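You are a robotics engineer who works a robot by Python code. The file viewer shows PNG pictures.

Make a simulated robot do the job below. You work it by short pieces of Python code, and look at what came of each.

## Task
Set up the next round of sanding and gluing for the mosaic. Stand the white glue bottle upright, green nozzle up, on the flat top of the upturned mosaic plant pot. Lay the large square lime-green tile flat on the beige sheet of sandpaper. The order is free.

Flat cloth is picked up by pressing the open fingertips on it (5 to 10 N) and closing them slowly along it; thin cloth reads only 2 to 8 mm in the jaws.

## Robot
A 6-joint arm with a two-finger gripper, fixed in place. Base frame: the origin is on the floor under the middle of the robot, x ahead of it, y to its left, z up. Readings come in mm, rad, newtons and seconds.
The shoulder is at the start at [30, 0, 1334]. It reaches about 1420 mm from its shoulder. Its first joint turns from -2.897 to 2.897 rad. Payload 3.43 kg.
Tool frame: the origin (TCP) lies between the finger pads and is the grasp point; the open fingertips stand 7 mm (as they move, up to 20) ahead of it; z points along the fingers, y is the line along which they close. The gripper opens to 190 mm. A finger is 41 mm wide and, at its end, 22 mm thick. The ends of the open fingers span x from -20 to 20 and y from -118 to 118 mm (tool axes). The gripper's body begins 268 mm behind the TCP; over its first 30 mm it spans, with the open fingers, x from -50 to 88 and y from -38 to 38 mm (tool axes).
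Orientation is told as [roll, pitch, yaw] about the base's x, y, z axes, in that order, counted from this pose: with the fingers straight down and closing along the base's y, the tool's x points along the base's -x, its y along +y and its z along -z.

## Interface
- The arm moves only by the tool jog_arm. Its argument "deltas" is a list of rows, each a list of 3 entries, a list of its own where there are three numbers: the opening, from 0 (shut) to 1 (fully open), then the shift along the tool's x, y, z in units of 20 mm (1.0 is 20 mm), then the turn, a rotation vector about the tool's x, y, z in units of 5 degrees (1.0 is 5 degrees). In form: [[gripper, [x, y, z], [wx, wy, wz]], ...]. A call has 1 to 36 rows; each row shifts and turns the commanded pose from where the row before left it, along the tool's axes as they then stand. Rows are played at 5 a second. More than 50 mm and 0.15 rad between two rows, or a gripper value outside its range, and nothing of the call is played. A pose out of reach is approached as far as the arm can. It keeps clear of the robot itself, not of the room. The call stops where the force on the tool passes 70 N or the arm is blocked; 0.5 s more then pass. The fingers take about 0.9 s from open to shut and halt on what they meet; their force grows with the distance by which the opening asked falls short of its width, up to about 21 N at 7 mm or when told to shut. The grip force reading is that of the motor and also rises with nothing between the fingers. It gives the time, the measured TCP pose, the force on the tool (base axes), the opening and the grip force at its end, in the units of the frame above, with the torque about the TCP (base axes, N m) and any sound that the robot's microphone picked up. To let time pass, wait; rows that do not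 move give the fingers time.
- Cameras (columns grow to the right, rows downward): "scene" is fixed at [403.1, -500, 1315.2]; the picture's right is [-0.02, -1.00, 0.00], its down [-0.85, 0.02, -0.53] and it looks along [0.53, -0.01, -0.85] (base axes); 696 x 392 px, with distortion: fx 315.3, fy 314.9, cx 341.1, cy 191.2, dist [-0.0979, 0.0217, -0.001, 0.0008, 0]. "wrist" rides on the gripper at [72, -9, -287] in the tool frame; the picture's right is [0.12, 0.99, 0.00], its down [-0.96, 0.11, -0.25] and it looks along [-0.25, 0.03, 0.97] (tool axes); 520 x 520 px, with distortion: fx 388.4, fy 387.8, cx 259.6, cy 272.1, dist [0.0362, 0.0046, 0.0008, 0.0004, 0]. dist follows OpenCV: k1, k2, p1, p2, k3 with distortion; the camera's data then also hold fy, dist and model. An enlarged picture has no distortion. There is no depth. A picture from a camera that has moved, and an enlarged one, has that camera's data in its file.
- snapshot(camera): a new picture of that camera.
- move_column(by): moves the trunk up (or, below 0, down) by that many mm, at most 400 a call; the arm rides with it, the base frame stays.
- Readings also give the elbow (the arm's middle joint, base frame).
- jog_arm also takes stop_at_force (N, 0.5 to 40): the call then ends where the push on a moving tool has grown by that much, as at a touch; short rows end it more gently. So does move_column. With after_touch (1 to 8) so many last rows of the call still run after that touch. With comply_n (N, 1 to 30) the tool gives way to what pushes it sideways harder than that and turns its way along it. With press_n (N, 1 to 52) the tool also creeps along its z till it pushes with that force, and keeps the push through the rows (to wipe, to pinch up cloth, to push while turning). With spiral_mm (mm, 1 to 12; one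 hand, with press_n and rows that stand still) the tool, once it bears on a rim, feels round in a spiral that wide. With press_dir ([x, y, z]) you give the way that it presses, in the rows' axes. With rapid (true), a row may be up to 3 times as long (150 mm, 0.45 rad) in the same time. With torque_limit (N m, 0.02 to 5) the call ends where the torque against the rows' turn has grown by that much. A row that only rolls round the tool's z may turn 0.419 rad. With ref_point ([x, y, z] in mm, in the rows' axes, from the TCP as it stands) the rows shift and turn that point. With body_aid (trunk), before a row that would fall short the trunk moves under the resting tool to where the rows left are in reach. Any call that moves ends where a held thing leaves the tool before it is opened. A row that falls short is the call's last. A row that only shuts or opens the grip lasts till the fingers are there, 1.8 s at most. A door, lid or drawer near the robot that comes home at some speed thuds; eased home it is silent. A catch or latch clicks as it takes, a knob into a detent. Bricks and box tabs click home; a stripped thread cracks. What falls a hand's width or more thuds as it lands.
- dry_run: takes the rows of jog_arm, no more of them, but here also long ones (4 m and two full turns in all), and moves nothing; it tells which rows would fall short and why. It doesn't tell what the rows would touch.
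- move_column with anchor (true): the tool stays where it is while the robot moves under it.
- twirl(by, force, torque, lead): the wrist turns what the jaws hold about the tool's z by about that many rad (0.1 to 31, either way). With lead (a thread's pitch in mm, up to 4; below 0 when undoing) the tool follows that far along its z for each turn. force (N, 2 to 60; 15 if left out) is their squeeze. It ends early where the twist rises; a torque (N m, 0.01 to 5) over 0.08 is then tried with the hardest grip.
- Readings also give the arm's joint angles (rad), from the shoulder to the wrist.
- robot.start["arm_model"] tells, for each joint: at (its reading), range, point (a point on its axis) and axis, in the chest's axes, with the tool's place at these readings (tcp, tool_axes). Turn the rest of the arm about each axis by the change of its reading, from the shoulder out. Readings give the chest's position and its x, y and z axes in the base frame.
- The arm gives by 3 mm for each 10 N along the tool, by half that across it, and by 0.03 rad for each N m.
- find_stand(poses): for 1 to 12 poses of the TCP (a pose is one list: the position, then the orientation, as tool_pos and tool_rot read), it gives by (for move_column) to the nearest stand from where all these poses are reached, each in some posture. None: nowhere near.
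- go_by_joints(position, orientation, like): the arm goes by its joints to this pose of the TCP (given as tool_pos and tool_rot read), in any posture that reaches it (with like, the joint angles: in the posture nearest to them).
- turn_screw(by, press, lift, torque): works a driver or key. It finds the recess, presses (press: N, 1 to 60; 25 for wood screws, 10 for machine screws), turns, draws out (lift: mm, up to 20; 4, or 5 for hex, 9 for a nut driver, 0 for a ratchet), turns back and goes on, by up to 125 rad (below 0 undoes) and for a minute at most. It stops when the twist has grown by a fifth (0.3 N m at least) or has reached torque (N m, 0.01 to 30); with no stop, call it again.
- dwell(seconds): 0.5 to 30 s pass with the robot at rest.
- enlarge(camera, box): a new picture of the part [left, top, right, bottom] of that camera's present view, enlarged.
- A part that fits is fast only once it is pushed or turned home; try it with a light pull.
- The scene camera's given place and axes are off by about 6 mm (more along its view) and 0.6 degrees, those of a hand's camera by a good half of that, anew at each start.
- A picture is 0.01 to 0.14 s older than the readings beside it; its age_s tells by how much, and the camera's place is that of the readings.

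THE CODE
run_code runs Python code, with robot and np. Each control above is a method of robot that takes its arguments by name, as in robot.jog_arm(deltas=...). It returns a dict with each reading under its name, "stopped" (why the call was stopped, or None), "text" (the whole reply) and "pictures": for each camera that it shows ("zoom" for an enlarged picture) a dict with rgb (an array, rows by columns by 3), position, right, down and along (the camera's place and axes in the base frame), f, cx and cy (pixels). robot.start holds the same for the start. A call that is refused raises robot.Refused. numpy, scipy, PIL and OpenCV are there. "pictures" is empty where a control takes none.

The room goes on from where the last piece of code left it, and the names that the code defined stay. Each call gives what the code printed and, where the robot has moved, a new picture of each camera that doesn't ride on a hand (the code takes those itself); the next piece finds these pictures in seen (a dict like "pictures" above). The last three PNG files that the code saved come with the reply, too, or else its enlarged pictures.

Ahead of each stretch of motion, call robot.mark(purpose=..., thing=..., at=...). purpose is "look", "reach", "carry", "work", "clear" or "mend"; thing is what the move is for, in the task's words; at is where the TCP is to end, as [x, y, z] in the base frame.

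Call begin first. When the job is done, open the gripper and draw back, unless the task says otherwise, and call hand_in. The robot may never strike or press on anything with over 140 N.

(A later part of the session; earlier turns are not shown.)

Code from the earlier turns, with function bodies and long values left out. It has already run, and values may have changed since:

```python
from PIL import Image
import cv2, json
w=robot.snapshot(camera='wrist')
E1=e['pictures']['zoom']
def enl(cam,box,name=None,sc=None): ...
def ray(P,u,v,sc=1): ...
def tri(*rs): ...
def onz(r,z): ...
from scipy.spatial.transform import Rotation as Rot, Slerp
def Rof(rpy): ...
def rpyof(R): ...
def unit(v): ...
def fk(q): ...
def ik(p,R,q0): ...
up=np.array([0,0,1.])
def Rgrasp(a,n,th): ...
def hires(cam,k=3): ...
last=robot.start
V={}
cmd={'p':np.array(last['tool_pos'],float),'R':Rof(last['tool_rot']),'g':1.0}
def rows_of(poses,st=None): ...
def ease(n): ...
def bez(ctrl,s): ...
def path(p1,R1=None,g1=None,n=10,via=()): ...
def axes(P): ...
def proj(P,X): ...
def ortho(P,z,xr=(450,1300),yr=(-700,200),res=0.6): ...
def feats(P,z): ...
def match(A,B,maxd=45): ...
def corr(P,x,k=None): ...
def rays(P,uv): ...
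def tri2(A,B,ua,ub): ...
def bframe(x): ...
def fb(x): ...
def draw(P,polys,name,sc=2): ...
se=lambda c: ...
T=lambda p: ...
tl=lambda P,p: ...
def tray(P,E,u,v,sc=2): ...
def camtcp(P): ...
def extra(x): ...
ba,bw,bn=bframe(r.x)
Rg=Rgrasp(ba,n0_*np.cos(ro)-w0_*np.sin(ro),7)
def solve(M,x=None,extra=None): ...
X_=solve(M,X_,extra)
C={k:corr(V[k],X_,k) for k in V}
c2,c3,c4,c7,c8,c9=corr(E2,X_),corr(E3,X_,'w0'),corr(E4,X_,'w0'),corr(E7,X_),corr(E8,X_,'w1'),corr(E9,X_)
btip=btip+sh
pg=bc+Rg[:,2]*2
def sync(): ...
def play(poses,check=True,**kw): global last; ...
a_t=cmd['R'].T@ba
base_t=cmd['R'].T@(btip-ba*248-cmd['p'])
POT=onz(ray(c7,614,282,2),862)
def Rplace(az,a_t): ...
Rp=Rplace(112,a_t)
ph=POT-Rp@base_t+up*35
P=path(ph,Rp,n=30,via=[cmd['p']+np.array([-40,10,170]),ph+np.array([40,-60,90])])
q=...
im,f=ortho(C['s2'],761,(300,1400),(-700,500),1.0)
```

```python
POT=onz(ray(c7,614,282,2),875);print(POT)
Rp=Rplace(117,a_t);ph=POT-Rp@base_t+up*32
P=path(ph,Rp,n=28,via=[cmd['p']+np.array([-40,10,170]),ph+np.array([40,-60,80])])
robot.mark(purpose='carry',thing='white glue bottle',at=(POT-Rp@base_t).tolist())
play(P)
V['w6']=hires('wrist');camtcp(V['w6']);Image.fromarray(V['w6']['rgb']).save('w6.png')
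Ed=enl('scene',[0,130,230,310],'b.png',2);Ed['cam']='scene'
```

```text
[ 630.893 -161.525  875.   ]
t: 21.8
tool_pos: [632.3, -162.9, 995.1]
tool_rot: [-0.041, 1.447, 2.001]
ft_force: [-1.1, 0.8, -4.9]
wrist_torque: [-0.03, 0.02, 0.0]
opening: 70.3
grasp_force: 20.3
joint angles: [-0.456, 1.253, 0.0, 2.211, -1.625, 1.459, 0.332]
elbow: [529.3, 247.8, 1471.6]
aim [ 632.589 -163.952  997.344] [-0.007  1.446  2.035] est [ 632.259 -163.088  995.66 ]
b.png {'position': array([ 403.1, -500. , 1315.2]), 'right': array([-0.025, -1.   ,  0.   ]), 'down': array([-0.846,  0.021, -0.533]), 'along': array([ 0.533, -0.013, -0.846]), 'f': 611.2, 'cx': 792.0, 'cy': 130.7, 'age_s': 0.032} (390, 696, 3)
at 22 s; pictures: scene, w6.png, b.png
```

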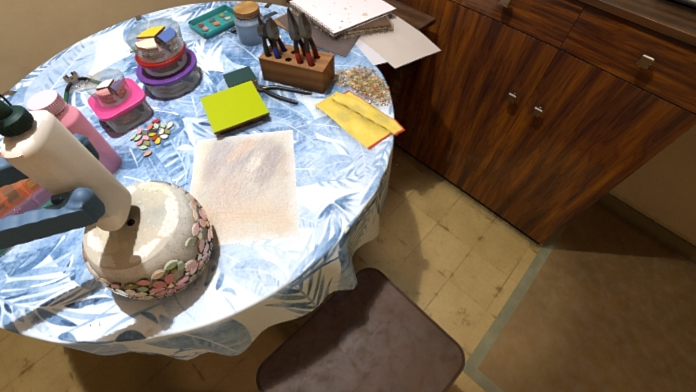

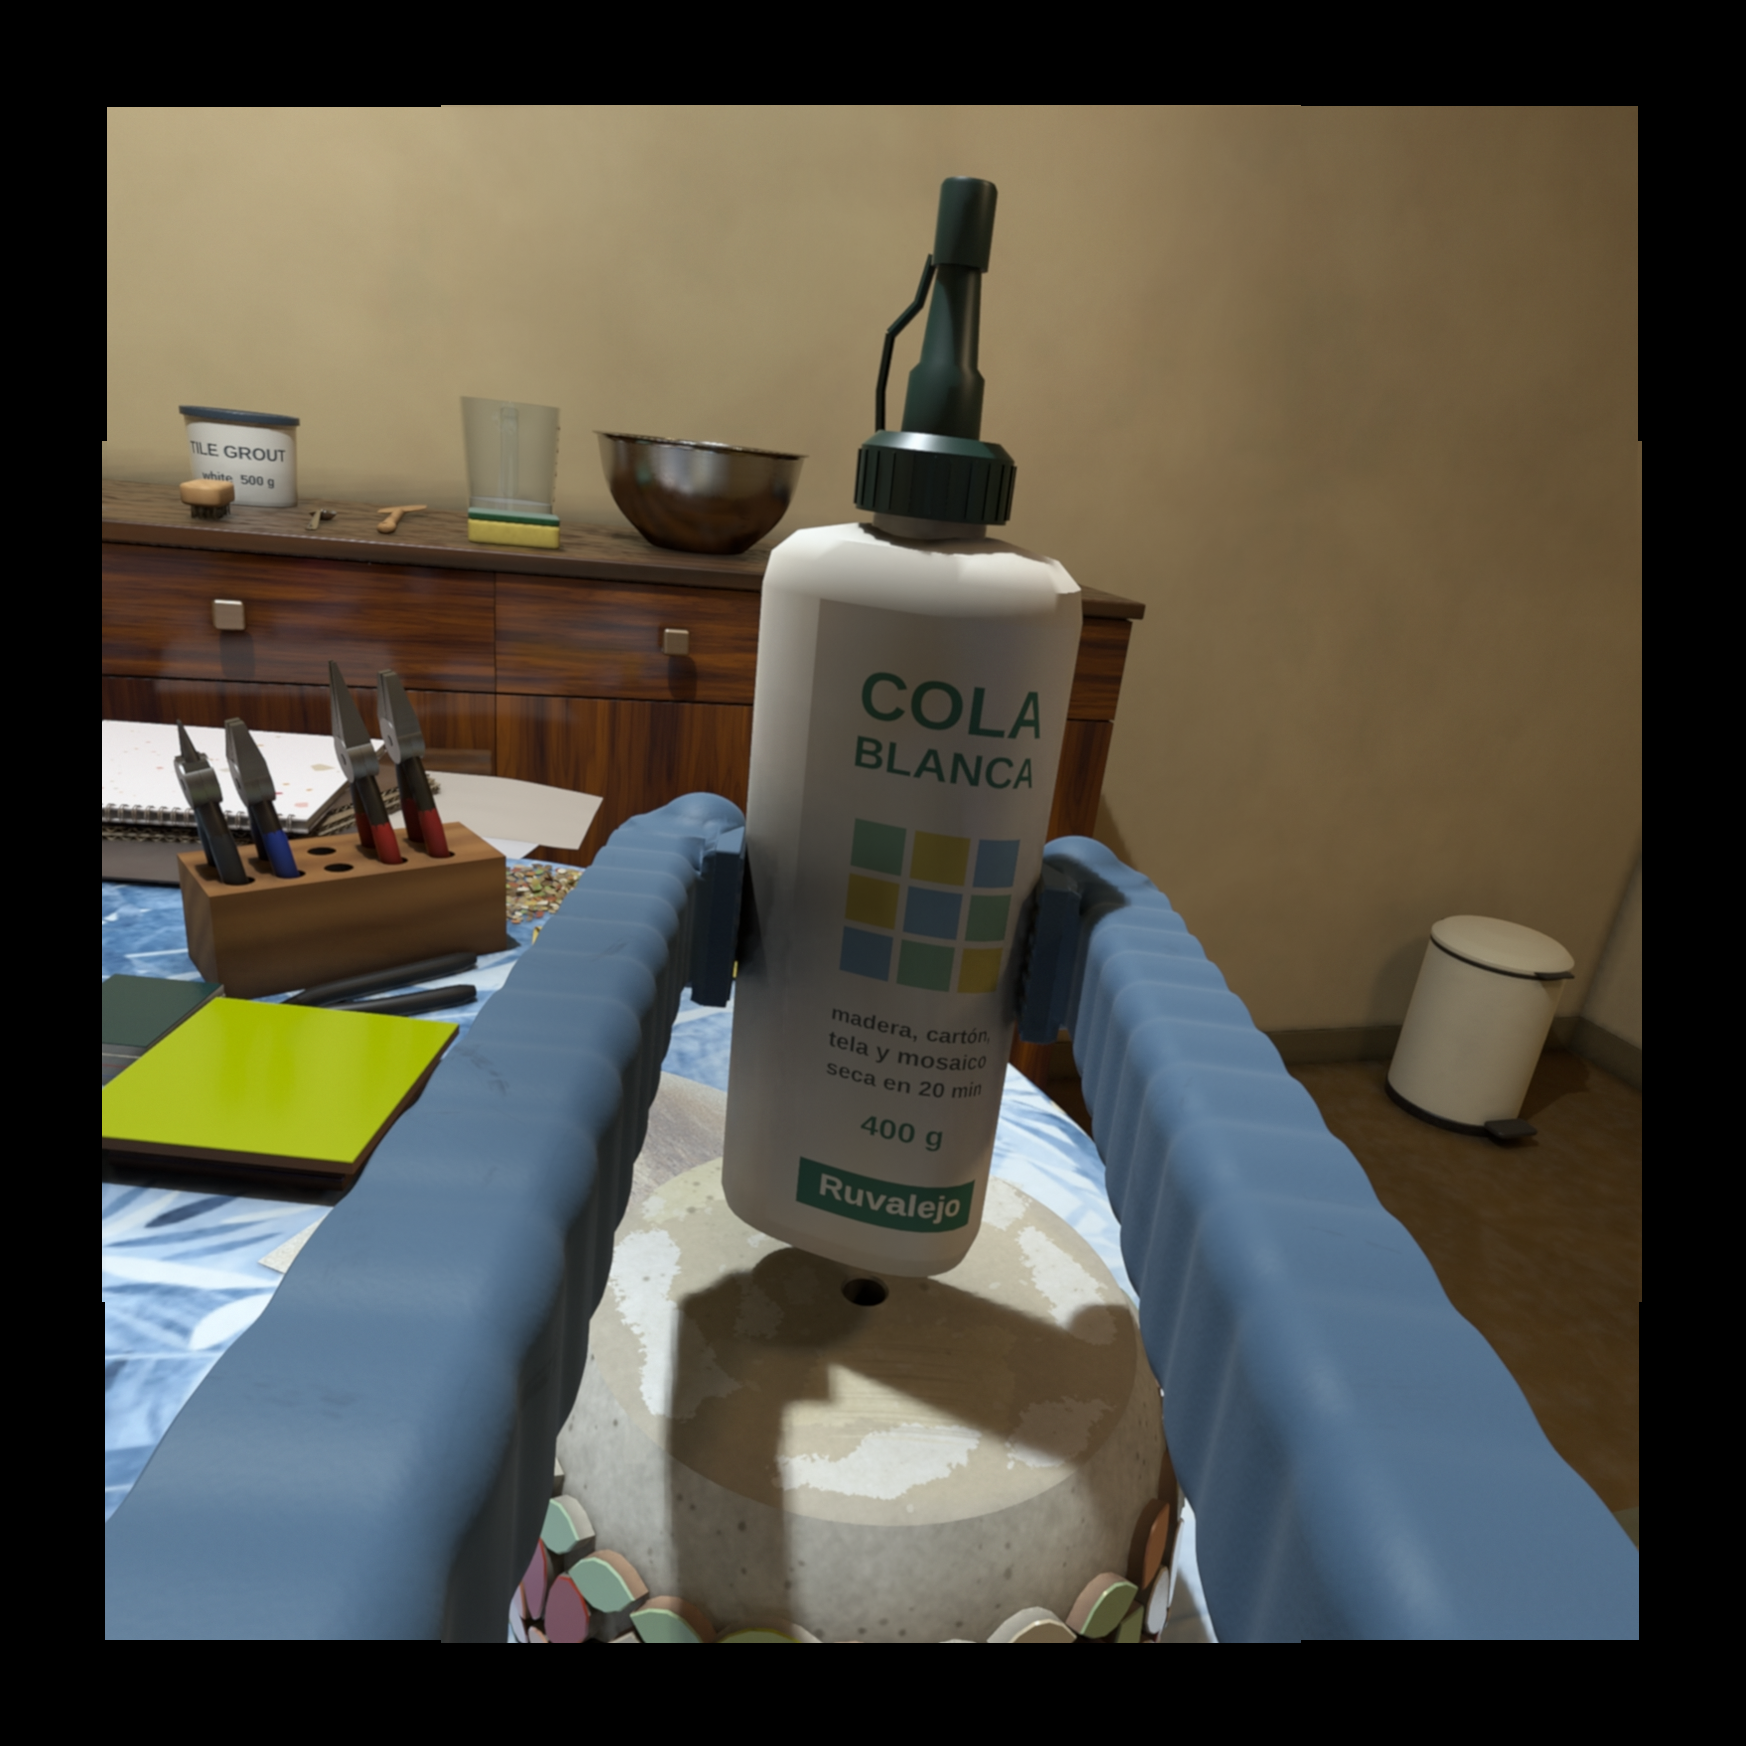

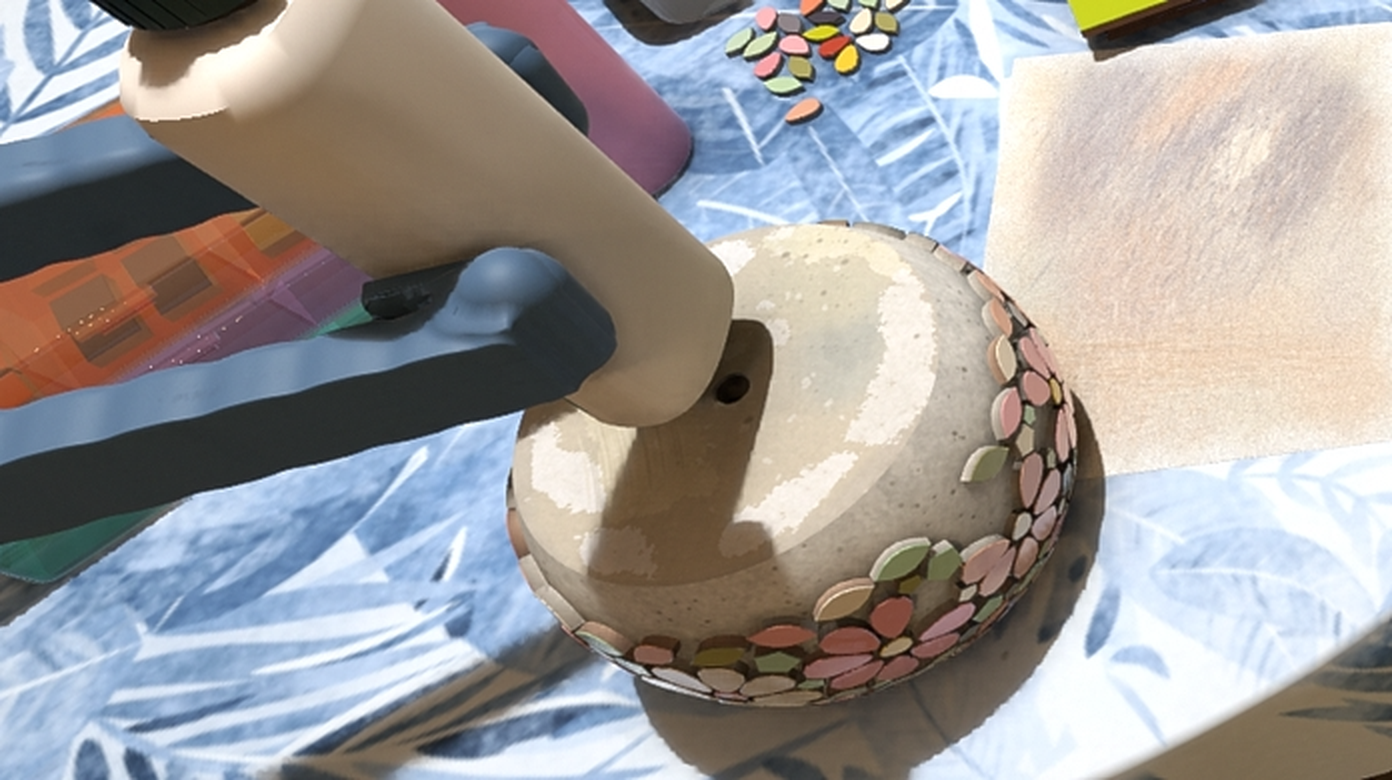

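```python
cw=corr(V['w6'],X_);cd=corr(Ed,X_)
print('hole',tri(ray(c7,614,282,2),ray(cw,865,1291)))
def pn(P,p,q,sc=1): return unit(np.cross(ray(P,*p,sc)[1],ray(P,*q,sc)[1]))
N=np.array([pn(cw,(762,600),(723,1170)),pn(cw,(1080,620),(980,1225)),pn(cd,(440,5),(700,238),2),pn(cd,(150,135),(570,403),2)])
ax=np.linalg.svd(N)[2][-1];ax*=np.sign(ax[2]);print('axis',ax,N@ax,'model',cmd['R']@a_t,'base',cmd['p']+cmd['R']@base_t)
Ee=enl('scene',[190,60,330,145],'a.png',2);Ee['cam']='scene'
Ef=enl('wrist',[0,270,140,400],'b.png',2);Ef['cam']='wrist'
```

```text
hole (array([ 626.152, -166.673,  881.08 ]), [1.4, 1.4])
axis [0.006 0.004 1.   ] [ 0.001 -0.    -0.004  0.004] model [-0.003 -0.002  1.   ] base [ 630.815 -160.503  905.316]
a.png {'position': array([ 403.1, -500. , 1315.2]), 'right': array([-0.025, -1.   ,  0.   ]), 'down': array([-0.846,  0.021, -0.533]), 'along': array([ 0.533, -0.013, -0.846]), 'f': 1362.1, 'cx': 711.7, 'cy': 589.4, 'age_s': 0.032} (390, 696, 3)
b.png {'position': array([ 515. ,   86.5, 1103.4]), 'right': array([-0.878, -0.464,  0.114]), 'down': array([-0.265,  0.275, -0.924]), 'along': array([ 0.397, -0.842, -0.364]), 'f': 1476.2, 'cx': 971.3, 'cy': 22.7, 'age_s': 0.046} (520, 520, 3)
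at 22 s; pictures: a.png, b.png
```

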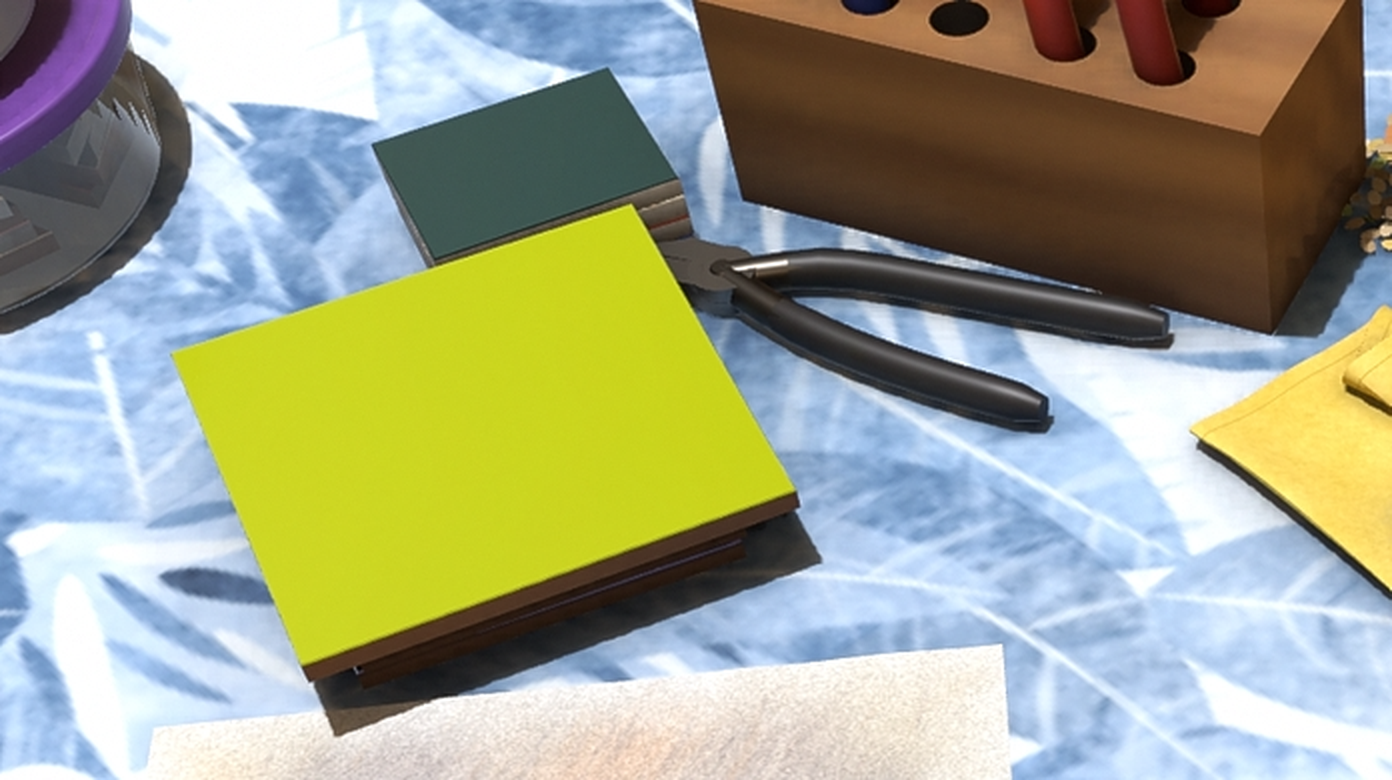

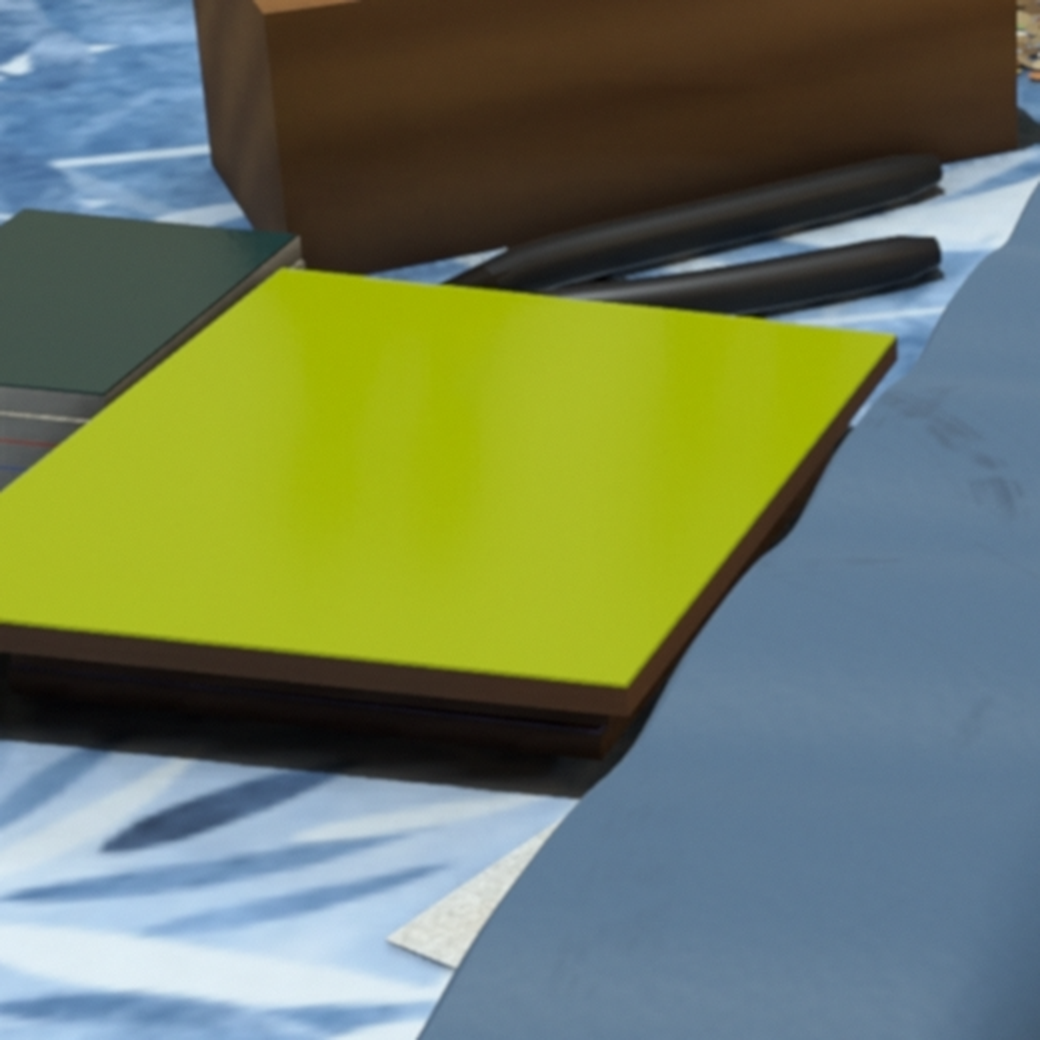

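```python
p0=cmd['p'].copy();R=cmd['R'].copy()
ds=np.cumsum([3,5,5,4,2.5]+[1.5]*12)
play([(p0-up*d+np.array([-3,-4,0])*min(1,d/17),R,0.) for d in ds],stop_at_force=3)
V['w7']=hires('wrist');camtcp(V['w7']);Image.fromarray(V['w7']['rgb']).save('w7.png')
print('base',cmd['p']+cmd['R']@base_t,last['stopped'])
enl('scene',[0,130,230,310],'b.png',2);
```

```text
t: 24.7
tool_pos: [630.1, -166.9, 969.0]
tool_rot: [-0.058, 1.448, 1.986]
ft_force: [0.1, -0.7, -1.1]
wrist_torque: [-0.05, -0.08, 0.01]
opening: 70.3
grasp_force: 20.7
joint angles: [-0.452, 1.309, 0.0, 2.183, -1.632, 1.464, 0.36]
elbow: [534.9, 240.2, 1438.0]
stopped in row 12: the force on the tool changed by as much as was asked; the commanded pose now lies on the row's line, as far along as the tool got
aim [ 629.259 -167.088  958.16 ] [-0.033  1.446  2.009] est [ 629.281 -166.311  969.009]
base [ 628.16  -163.784  878.659] stopped in row 12: the force on the tool changed by as much as was asked; the commanded pose now lies on the row's line, as far along as the tool got
b.png {'position': array([ 403.1, -500. , 1315.2]), 'right': array([-0.025, -1.   ,  0.   ]), 'down': array([-0.846,  0.021, -0.533]), 'along': array([ 0.533, -0.013, -0.846]), 'f': 611.2, 'cx': 792.0, 'cy': 130.7, 'age_s': 0.045} (390, 696, 3)
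at 25 s; pictures: scene, w7.png, b.png
```

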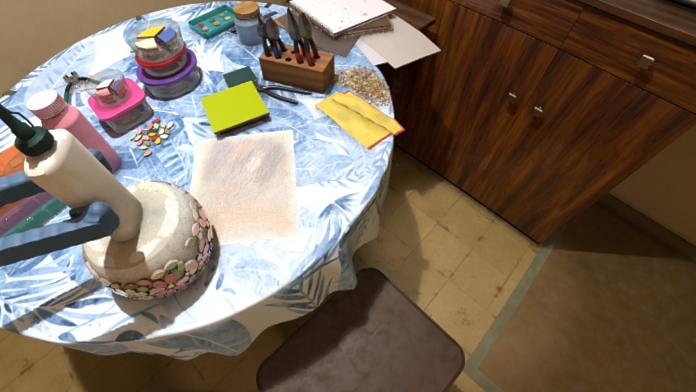

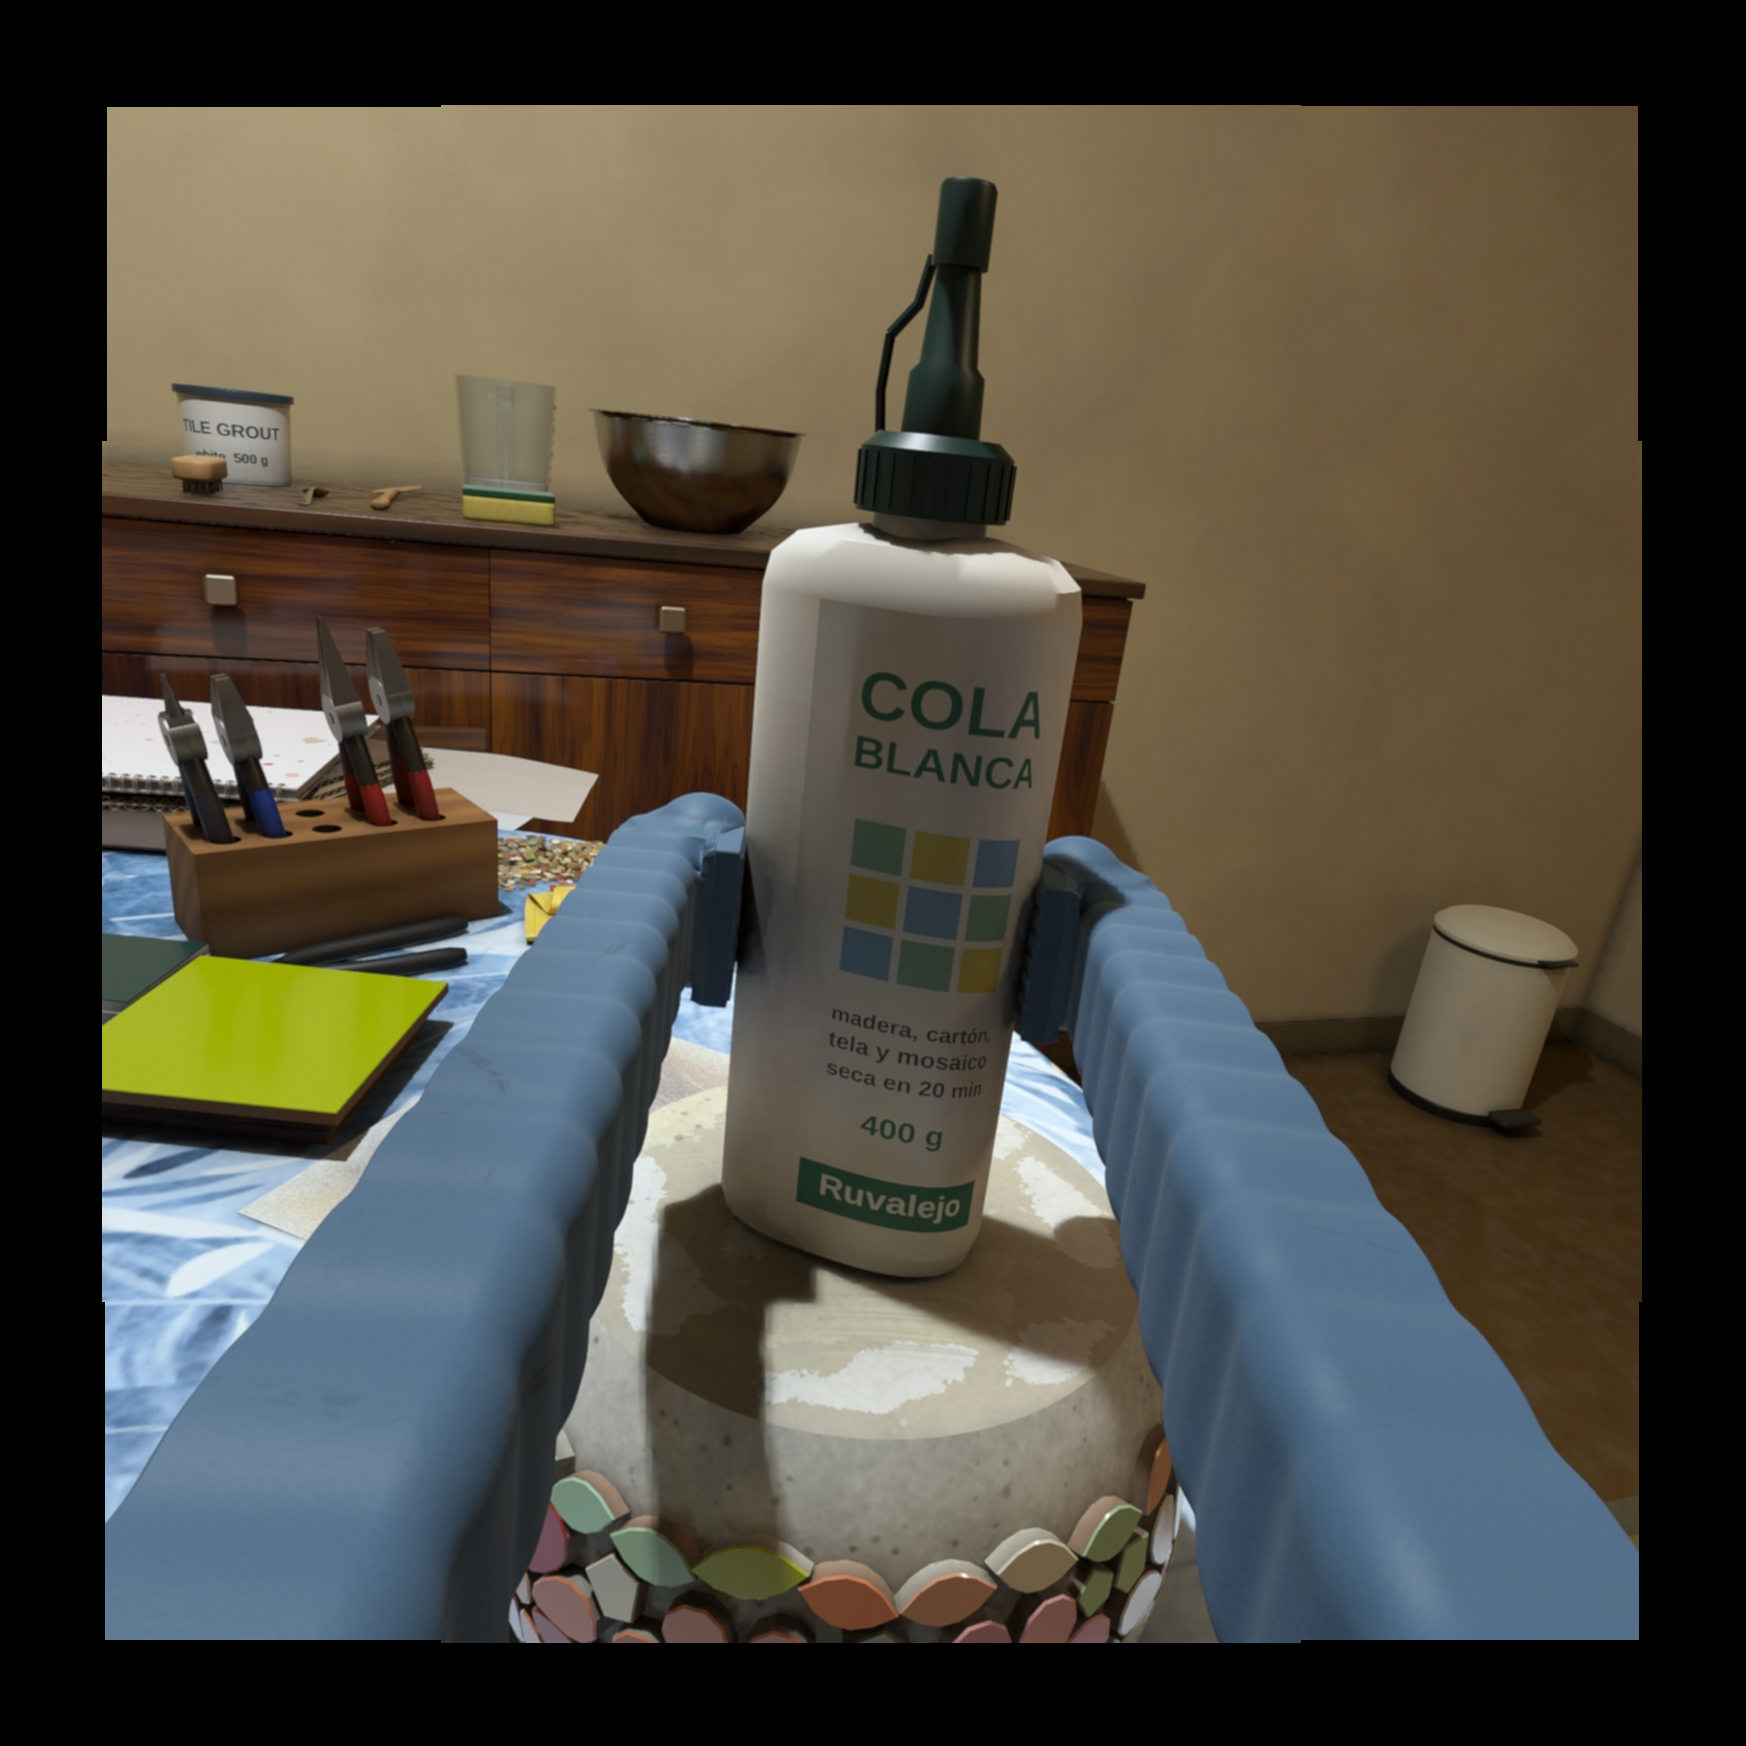

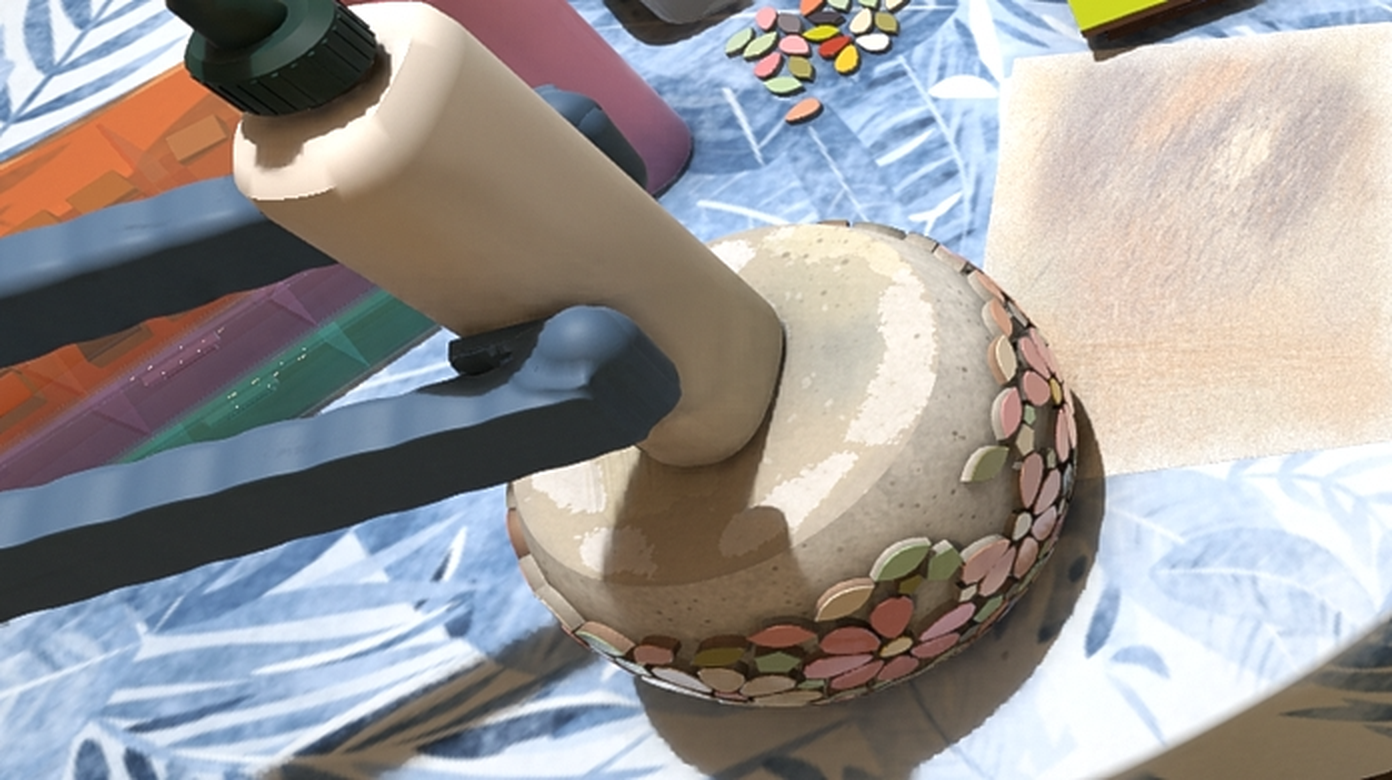

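```python
BOT=cmd['p']+cmd['R']@base_t
robot.mark(purpose='clear',thing='white glue bottle',at=cmd['p'].tolist())
play([(cmd['p'],cmd['R'],g/190) for g in(70,78,125)],check=False)
ce,cf=corr(Ee,X_),corr(Ef,X_)
TC={'nR':tri(ray(ce,796,490,2),ray(cf,895,336,2),ray(C['w3'],1007,1082),ray(C['w1'],898,918)),
'fR':tri(ray(ce,632,205,2),ray(cf,281,268,2),ray(C['w3'],776,1359),ray(C['w1'],762,1065)),
'fL':tri(ray(ce,172,353,2),ray(C['w3'],1106,1531),ray(C['w1'],972,1154)),
'nL':tri(ray(ce,303,667,2),ray(cf,629,688,2)),
'nLb':tri(ray(ce,308,683,2),ray(cf,628,718,2)),
'nRb':tri(ray(ce,800,508,2),ray(cf,896,358,2)),
'sandfL':tri(ray(ce,153,728,2),ray(cf,388,940,2))}
for k,v in TC.items():print(k,*v)
print([onz(ray(ce,*p,2),785.3) for p in((796,490),(632,205),(172,353),(303,667))])
print('pliers',[onz(ray(ce,*p,2),770).round() for p in((720,268),(790,320),(900,375),(1045,408))],tri(ray(ce,1045,408,2),ray(cf,938,256,2)))
print('block corner',onz(ray(ce,742,200,2),761))
c1=corr(E1,X_);SC=np.array([onz(ray(c1,*p),761.5) for p in((380,44),(555,27),(567,217))]);print('sand',SC,(SC[0]+SC[2])/2)
w=robot.snapshot(camera='wrist')['pictures']['wrist'];Image.fromarray(w['rgb']).resize((1040,1040),Image.LANCZOS).save('a.png')
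```

```text
t: 26.2
tool_pos: [628.5, -167.8, 967.4]
tool_rot: [-0.038, 1.448, 2.006]
ft_force: [-0.2, -0.2, -0.2]
mean force: [0.04, -0.07, -0.04]
wrist_torque: [0.0, 0.01, 0.02]
opening: 125.2
grasp_force: 0.1
joint angles: [-0.452, 1.311, 0.0, 2.183, -1.632, 1.464, 0.36]
elbow: [535.6, 244.8, 1439.8]
aim [ 629.281 -166.311  969.009] [-0.058  1.448  1.986] est [ 628.341 -166.975  968.347]
Traceback (most recent call last):
  File "code22", line 6, in <module>
    TC={'nR':tri(ray(ce,796,490,2),ray(cf,895,336,2),ray(C['w3'],1007,1082),ray(C['w1'],898,918)),
                                                         ~^^^^^^
KeyError: 'w3'
at 26 s; pictures: scene
```

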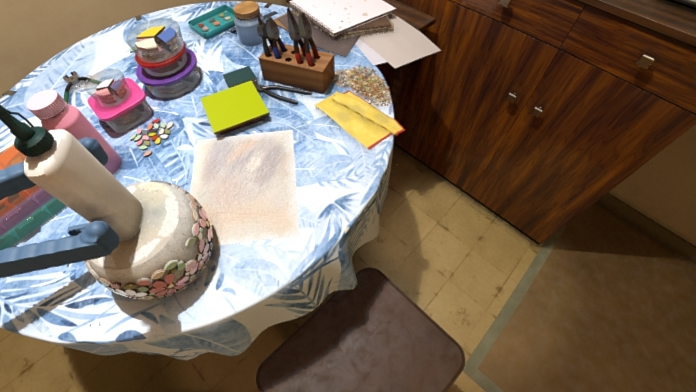

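```python
C={k:corr(V[k],X_,k) for k in V}
TC={'nR':tri(ray(ce,796,490,2),ray(cf,895,336,2),ray(C['w3'],1007,1082),ray(C['w1'],898,918)),
'fR':tri(ray(ce,632,205,2),ray(cf,281,268,2),ray(C['w3'],776,1359),ray(C['w1'],762,1065)),
'fL':tri(ray(ce,172,353,2),ray(C['w3'],1106,1531),ray(C['w1'],972,1154)),
'nL':tri(ray(ce,303,667,2),ray(cf,629,688,2)),
'nLb':tri(ray(ce,308,683,2),ray(cf,628,718,2)),
'nRb':tri(ray(ce,800,508,2),ray(cf,896,358,2)),
'sandfL':tri(ray(ce,153,728,2),ray(cf,388,940,2))}
for k,v in TC.items():print(k,*v)
TQ=np.array([onz(ray(ce,*p,2),785.3) for p in((796,490),(632,205),(172,353),(303,667))]);print(TQ,np.linalg.norm(TQ-np.roll(TQ,1,0),axis=1))
print('pliers',[onz(ray(ce,*p,2),770).round() for p in((720,268),(790,320),(900,375),(1045,408))],tri(ray(ce,1045,408,2),ray(cf,938,256,2)))
print('block corner',onz(ray(ce,742,200,2),761))
c1=corr(E1,X_);SC=np.array([onz(ray(c1,*p),761.5) for p in((380,44),(555,27),(567,217))]);print('sand',SC,(SC[0]+SC[2])/2)
tc=TQ.mean(0);ex=unit(TQ[1]+TQ[2]-TQ[0]-TQ[3]);ey=unit(TQ[2]+TQ[3]-TQ[0]-TQ[1]);yaw=(np.arctan2(ex[1],ex[0])+np.arctan2(-ey[0],ey[1]))/2;print(tc,yaw,ex,ey)
Rt=Rof([0,0,yaw]);print(ik(tc+up*8,Rt,[.3,1.4,0,.6,0,1.2,-.7]))
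print(robot.find_stand(poses=[[*(tc+up*5),0,0,yaw],[*(tc+up*90),0,0,yaw]])['text'])
w=robot.snapshot(camera='wrist')['pictures']['wrist'];Image.fromarray(w['rgb']).resize((1040,1040),Image.LANCZOS).save('a.png')
```

```text
nR [ 962.944 -334.056  785.351] [0.9, 1.6, 0.4, 0.3]
fR [1082.058 -273.811  785.564] [0.9, 1.4, 0.2, 0.5]
fL [1020.892 -153.144  786.197] [0.3, 0.5, 0.2]
nL [ 900.463 -213.768  785.294] [1.4, 1.4]
nLb [ 900.306 -213.066  779.487] [1.4, 1.4]
nRb [ 961.917 -334.057  779.834] [0.9, 0.9]
sandfL [ 901.473 -165.769  761.724] [1.5, 1.5]
[[ 964.301 -333.612  785.3  ]
 [1083.699 -273.     785.3  ]
 [1022.382 -152.194  785.3  ]
 [ 902.305 -213.089  785.3  ]] [135.533 133.902 135.476 134.635]
pliers [array([1074., -297.,  770.]), array([1051., -320.,  770.]), array([1027., -354.,  770.]), array([1012., -396.,  770.])] (array([1014.065, -396.202,  765.673]), [2.0, 2.0])
block corner [1116.748 -296.295  761.   ]
sand [[ 903.313 -165.978  761.5  ]
 [ 928.396 -389.32   761.5  ]
 [ 656.62  -419.272  761.5  ]] [ 779.966 -292.625  761.5  ]
[ 993.172 -242.974  785.3  ] 0.4709629901725969 [0.892 0.452 0.   ] [-0.455  0.89   0.   ]
(array([ 0.248,  1.559,  0.   ,  0.322, -0.   ,  1.261, -0.718]), np.float64(2.9221920105147297e-21))
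by: None
at 26 s; pictures: scene, a.png
```

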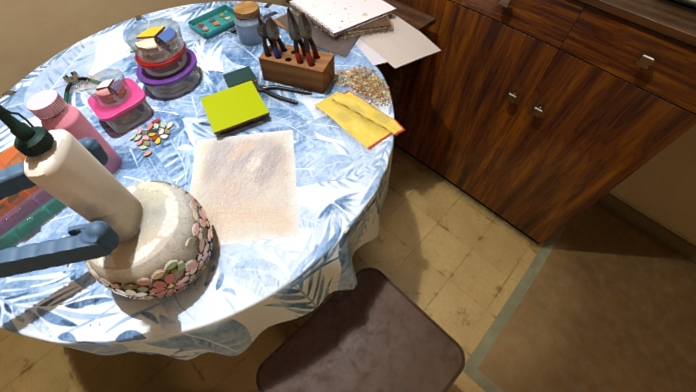

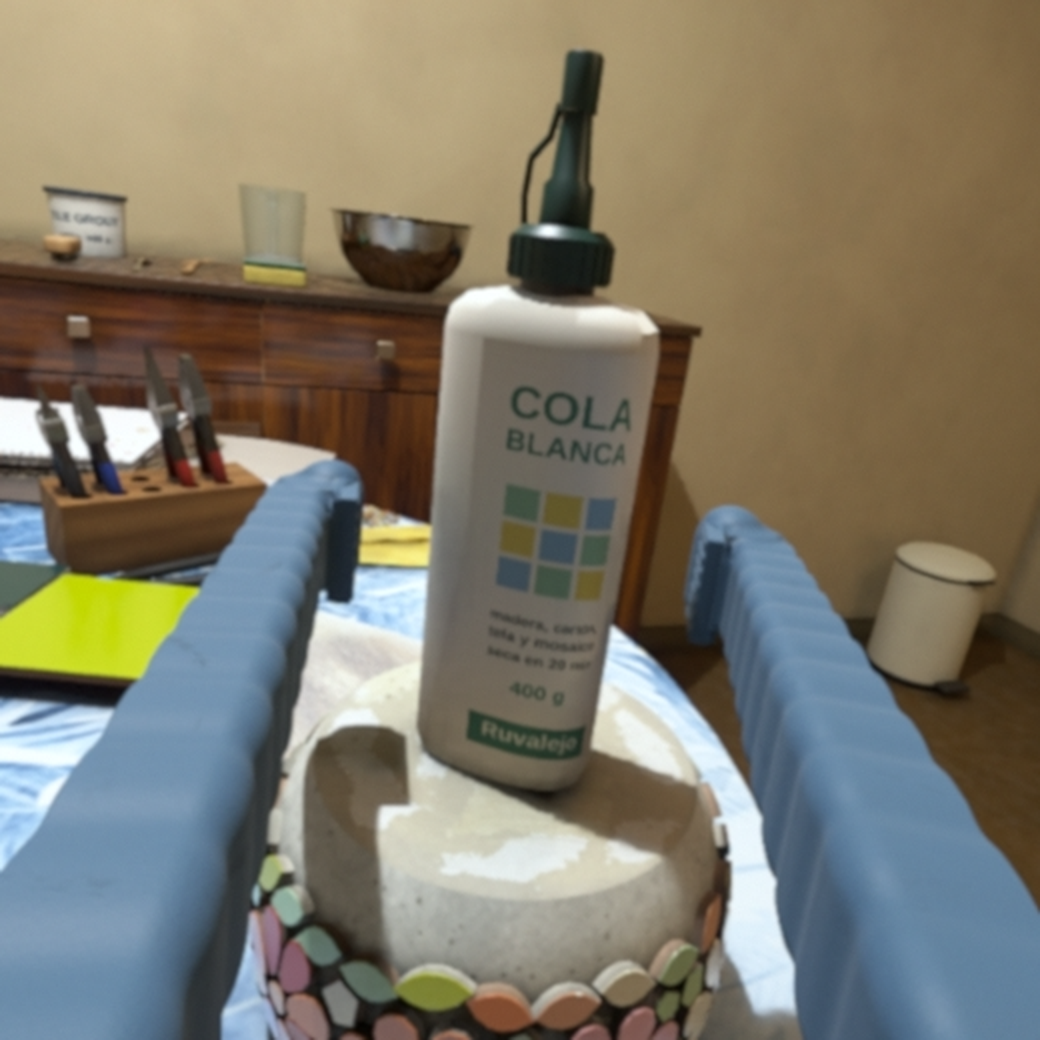

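```python
tc=np.array([992.3,-243.4,785.3]);ex=np.array([np.cos(yaw),np.sin(yaw),0]);ey=np.cross(up,ex)
Rt=Rof([0,-np.radians(2),yaw]);pt=tc-ex*4+up*3.5
print(ik(pt,Rt,[.3,1.4,0,.6,0,1.2,-.7]),Rt[:,2])
def hand(p,R,g):
    o=g*95;pts=[]
    for s in np.linspace(0,1,14):
        for sy in(-1,1):
            for x in(-21,21):
                for dy in(0,26): pts.append([x,sy*((o+dy)*(1-s)+(12+dy)*s),18-286*s])
    for z in(-268,-340,-415,-460):
        for x in(-60,100):
            for y in(-55,0,55):pts.append([x,y,z])
    return p+np.array(pts)@R.T
OB={'glue':(628,-164,1060,37),'nozzle':(628,-164,1128,17),'pink':(833,40,970,40),'tubs':(1110,-45,960,75),'pinktub':(995,45,900,75),'pliers':(1115,-350,960,45),'pot':(627,-166,880,105)}
def clr(P,extra=None):
    out={}
    for k,(x,y,z,r) in OB.items():
        d=[]
        for p,R,g in P:
            H=hand(p,R,g)
            if extra is not None:H=np.r_[H,p+extra@R.T]
            d.append(np.hypot(np.maximum(np.hypot(H[:,0]-x,H[:,1]-y)-r,0),np.maximum(H[:,2]-z,0)).min())
        out[k]=np.round(d).astype(int)
    return out
def sm(t): t=np.clip(t,0,1);return t*t*(3-2*t)
p0=cmd['p'];Rc=cmd['R'];back=-Rc[:,2];pe=pt+up*55-ex*2
sl=Slerp([0,1],Rot.from_matrix([Rc,Rt]))
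ctrl=[p0,p0+back*140+up*50,np.array([620,-30,1170.]),np.array([930,-170,1120.]),pe+up*110-ex*10,pe]
P=[(bez(ctrl,s),sl(.5*sm((s-.08)/.87)+.5*np.clip((s-.08)/.87,0,1)).as_matrix(),(125+35*sm(s*6))/190) for s in ease(32)]
for k,v in clr(P).items():print(k,v.min(),v if k in('glue','nozzle') else '')
q=last['joint angles'];pp=p0
for p,R,g in P:
    q2,c=ik(p,R,q);print(p.round(),round(np.linalg.norm(p-pp)),q2.round(2),abs(q2-q).max().round(2));q=q2;pp=p
print(robot.dry_run(deltas=rows_of(P+[(pt,Rt,.8)]))['text'])
```

```text
(array([ 0.261,  1.469,  0.   ,  0.546,  0.026,  1.1  , -0.743]), np.float64(7.817622312816338e-26)) [ 0.031  0.016 -0.999]
glue 9 [ 20  21  24  28  32  37  43  47  46  42  35  26  18  13   9  24  51  81 111 140 167 190 209 224 234 230 226 223 221 220 219 219]
nozzle 27 [ 40  41  44  48  52  57  63  67  66  62  54  43  32  27  29  44  71 101 131 160 187 210 224 225 226 228 229 231 232 233 234 234]
pink 108 
tubs 105 
pinktub 115 
pliers 19 
pot 66 
[ 627. -165.  969.] 2 [-0.46  1.31  0.    2.18 -1.63  1.46  0.36] 0.0
[ 625. -160.  972.] 6 [-0.47  1.3   0.    2.19 -1.62  1.46  0.36] 0.01
[ 621. -152.  977.] 10 [-0.49  1.29  0.    2.19 -1.6   1.45  0.35] 0.02
[ 617. -142.  984.] 13 [-0.51  1.28  0.    2.2  -1.58  1.44  0.35] 0.02
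[ 613. -131.  993.] 15 [-0.54  1.26  0.    2.21 -1.55  1.43  0.34] 0.03
[ 610. -120. 1003.] 16 [-0.56  1.23  0.    2.21 -1.52  1.42  0.32] 0.03
[ 609. -108. 1015.] 17 [-0.58  1.19  0.    2.21 -1.48  1.39  0.29] 0.05
[ 611.  -98. 1029.] 17 [-0.58  1.13  0.    2.2  -1.44  1.36  0.25] 0.05
[ 617.  -90. 1042.] 17 [-0.58  1.07  0.    2.17 -1.4   1.32  0.21] 0.06
[ 627.  -85. 1055.] 18 [-0.56  1.01  0.    2.14 -1.35  1.29  0.15] 0.06
[ 642.  -83. 1068.] 19 [-0.53  0.95  0.    2.09 -1.31  1.26  0.09] 0.06
[ 662.  -84. 1078.] 22 [-0.49  0.9   0.    2.03 -1.25  1.22  0.02] 0.07
[ 686.  -89. 1085.] 26 [-0.43  0.86  0.    1.95 -1.19  1.18 -0.05] 0.08
[ 713.  -97. 1088.] 29 [-0.37  0.83  0.    1.86 -1.12  1.14 -0.13] 0.09
[ 744. -108. 1088.] 32 [-0.3   0.83  0.    1.76 -1.03  1.11 -0.21] 0.1
[ 776. -121. 1083.] 35 [-0.23  0.83  0.    1.65 -0.93  1.08 -0.3 ] 0.11
[ 808. -136. 1074.] 37 [-0.16  0.85  0.    1.53 -0.81  1.05 -0.38] 0.12
[ 840. -152. 1061.] 38 [-0.1   0.89  0.    1.41 -0.7   1.04 -0.46] 0.12
[ 869. -169. 1045.] 37 [-0.03  0.93  0.    1.3  -0.58  1.04 -0.53] 0.12
[ 896. -184. 1025.] 36 [ 0.03  0.99  0.    1.18 -0.46  1.05 -0.59] 0.11
[ 919. -199. 1004.] 34 [ 0.08  1.04  0.    1.07 -0.36  1.06 -0.64] 0.11
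[ 938. -211.  982.] 32 [ 0.13  1.1   0.    0.98 -0.27  1.08 -0.67] 0.1
[ 953. -222.  959.] 29 [ 0.16  1.15  0.    0.89 -0.19  1.09 -0.7 ] 0.09
[ 964. -230.  937.] 26 [ 0.2   1.2   0.    0.82 -0.12  1.1  -0.72] 0.07
[ 972. -237.  917.] 23 [ 0.22  1.25  0.    0.76 -0.07  1.11 -0.73] 0.06
[ 978. -241.  898.] 20 [ 0.24  1.29  0.    0.72 -0.02  1.12 -0.74] 0.04
[ 982. -244.  882.] 17 [ 0.26  1.32  0.    0.68  0.01  1.12 -0.74] 0.03
[ 984. -246.  868.] 14 [ 0.26  1.34  0.    0.66  0.03  1.11 -0.74] 0.02
[ 986. -246.  858.] 11 [ 0.26  1.36  0.    0.64  0.03  1.11 -0.74] 0.02
[ 986. -246.  850.] 8 [ 0.26  1.37  0.    0.63  0.03  1.11 -0.74] 0.01
[ 987. -246.  845.] 5 [ 0.26  1.38  0.    0.62  0.03  1.11 -0.74] 0.01
[ 987. -246.  844.] 2 [ 0.26  1.38  0.    0.62  0.03  1.11 -0.74] 0.0
every row is in reach
at 26 s; pictures: scene
```

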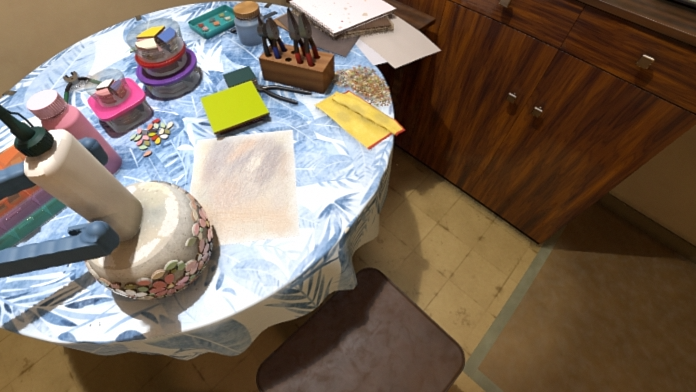

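```python
OB['pliers']=(1140,-330,950,45);OB['pliers2']=(1095,-440,960,45)
ctrl=[p0,p0+back*140+up*50,np.array([620,40,1200.]),np.array([950,-130,1130.]),pe+up*110-ex*10,pe]
P=[(bez(ctrl,s),sl(.5*sm((s-.08)/.87)+.5*np.clip((s-.08)/.87,0,1)).as_matrix(),(125+35*sm((s-.4)/.45))/190) for s in ease(32)]
cl=clr(P)
for k,v in cl.items():print(k,v.min(),v if k in('glue','nozzle') else '')
assert cl['glue'][8:].min()>35 and cl['nozzle'].min()>35 and cl['pink'].min()>50
robot.mark(purpose='reach',thing='large square lime-green tile',at=pt.tolist())
play(P)
V['w8']=hires('wrist');camtcp(V['w8']);Image.fromarray(V['w8']['rgb']).save('w8.png')
Eg=enl('scene',[170,40,310,145],'b.png',2);Eg['cam']='scene'
```

```text
glue 20 [ 20  21  23  25  25  28  32  37  40  43  46  48  49  47  50  61  81 105 130 155 177 197 214 227 236 230 226 223 221 220 219 219]
nozzle 40 [ 40  41  43  45  45  48  52  57  60  62  62  60  60  61  67  81 101 125 150 175 197 217 228 227 227 228 229 231 232 233 234 234]
pink 89 
tubs 105 
pinktub 108 
pliers 41 
pot 66 
pliers2 72 
t: 32.9
tool_pos: [988.0, -248.6, 842.8]
tool_rot: [-0.003, -0.029, 0.466]
ft_force: [-0.2, -0.3, 0.3]
wrist_torque: [-0.02, -0.04, 0.01]
opening: 159.5
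grasp_force: 0.1
joint angles: [0.26, 1.379, 0.0, 0.627, 0.019, 1.112, -0.735]
elbow: [579.0, -146.0, 1400.1]
aim [ 986.953 -246.122  843.8  ] [ 0.    -0.035  0.471] est [ 987.202 -247.327  844.078]
b.png {'position': array([ 403.1, -500. , 1315.2]), 'right': array([-0.025, -1.   ,  0.   ]), 'down': array([-0.846,  0.021, -0.533]), 'along': array([ 0.533, -0.013, -0.846]), 'f': 1090.1, 'cx': 713.3, 'cy': 549.8, 'age_s': 0.039} (390, 696, 3)
at 33 s; pictures: scene, w8.png, b.png
```

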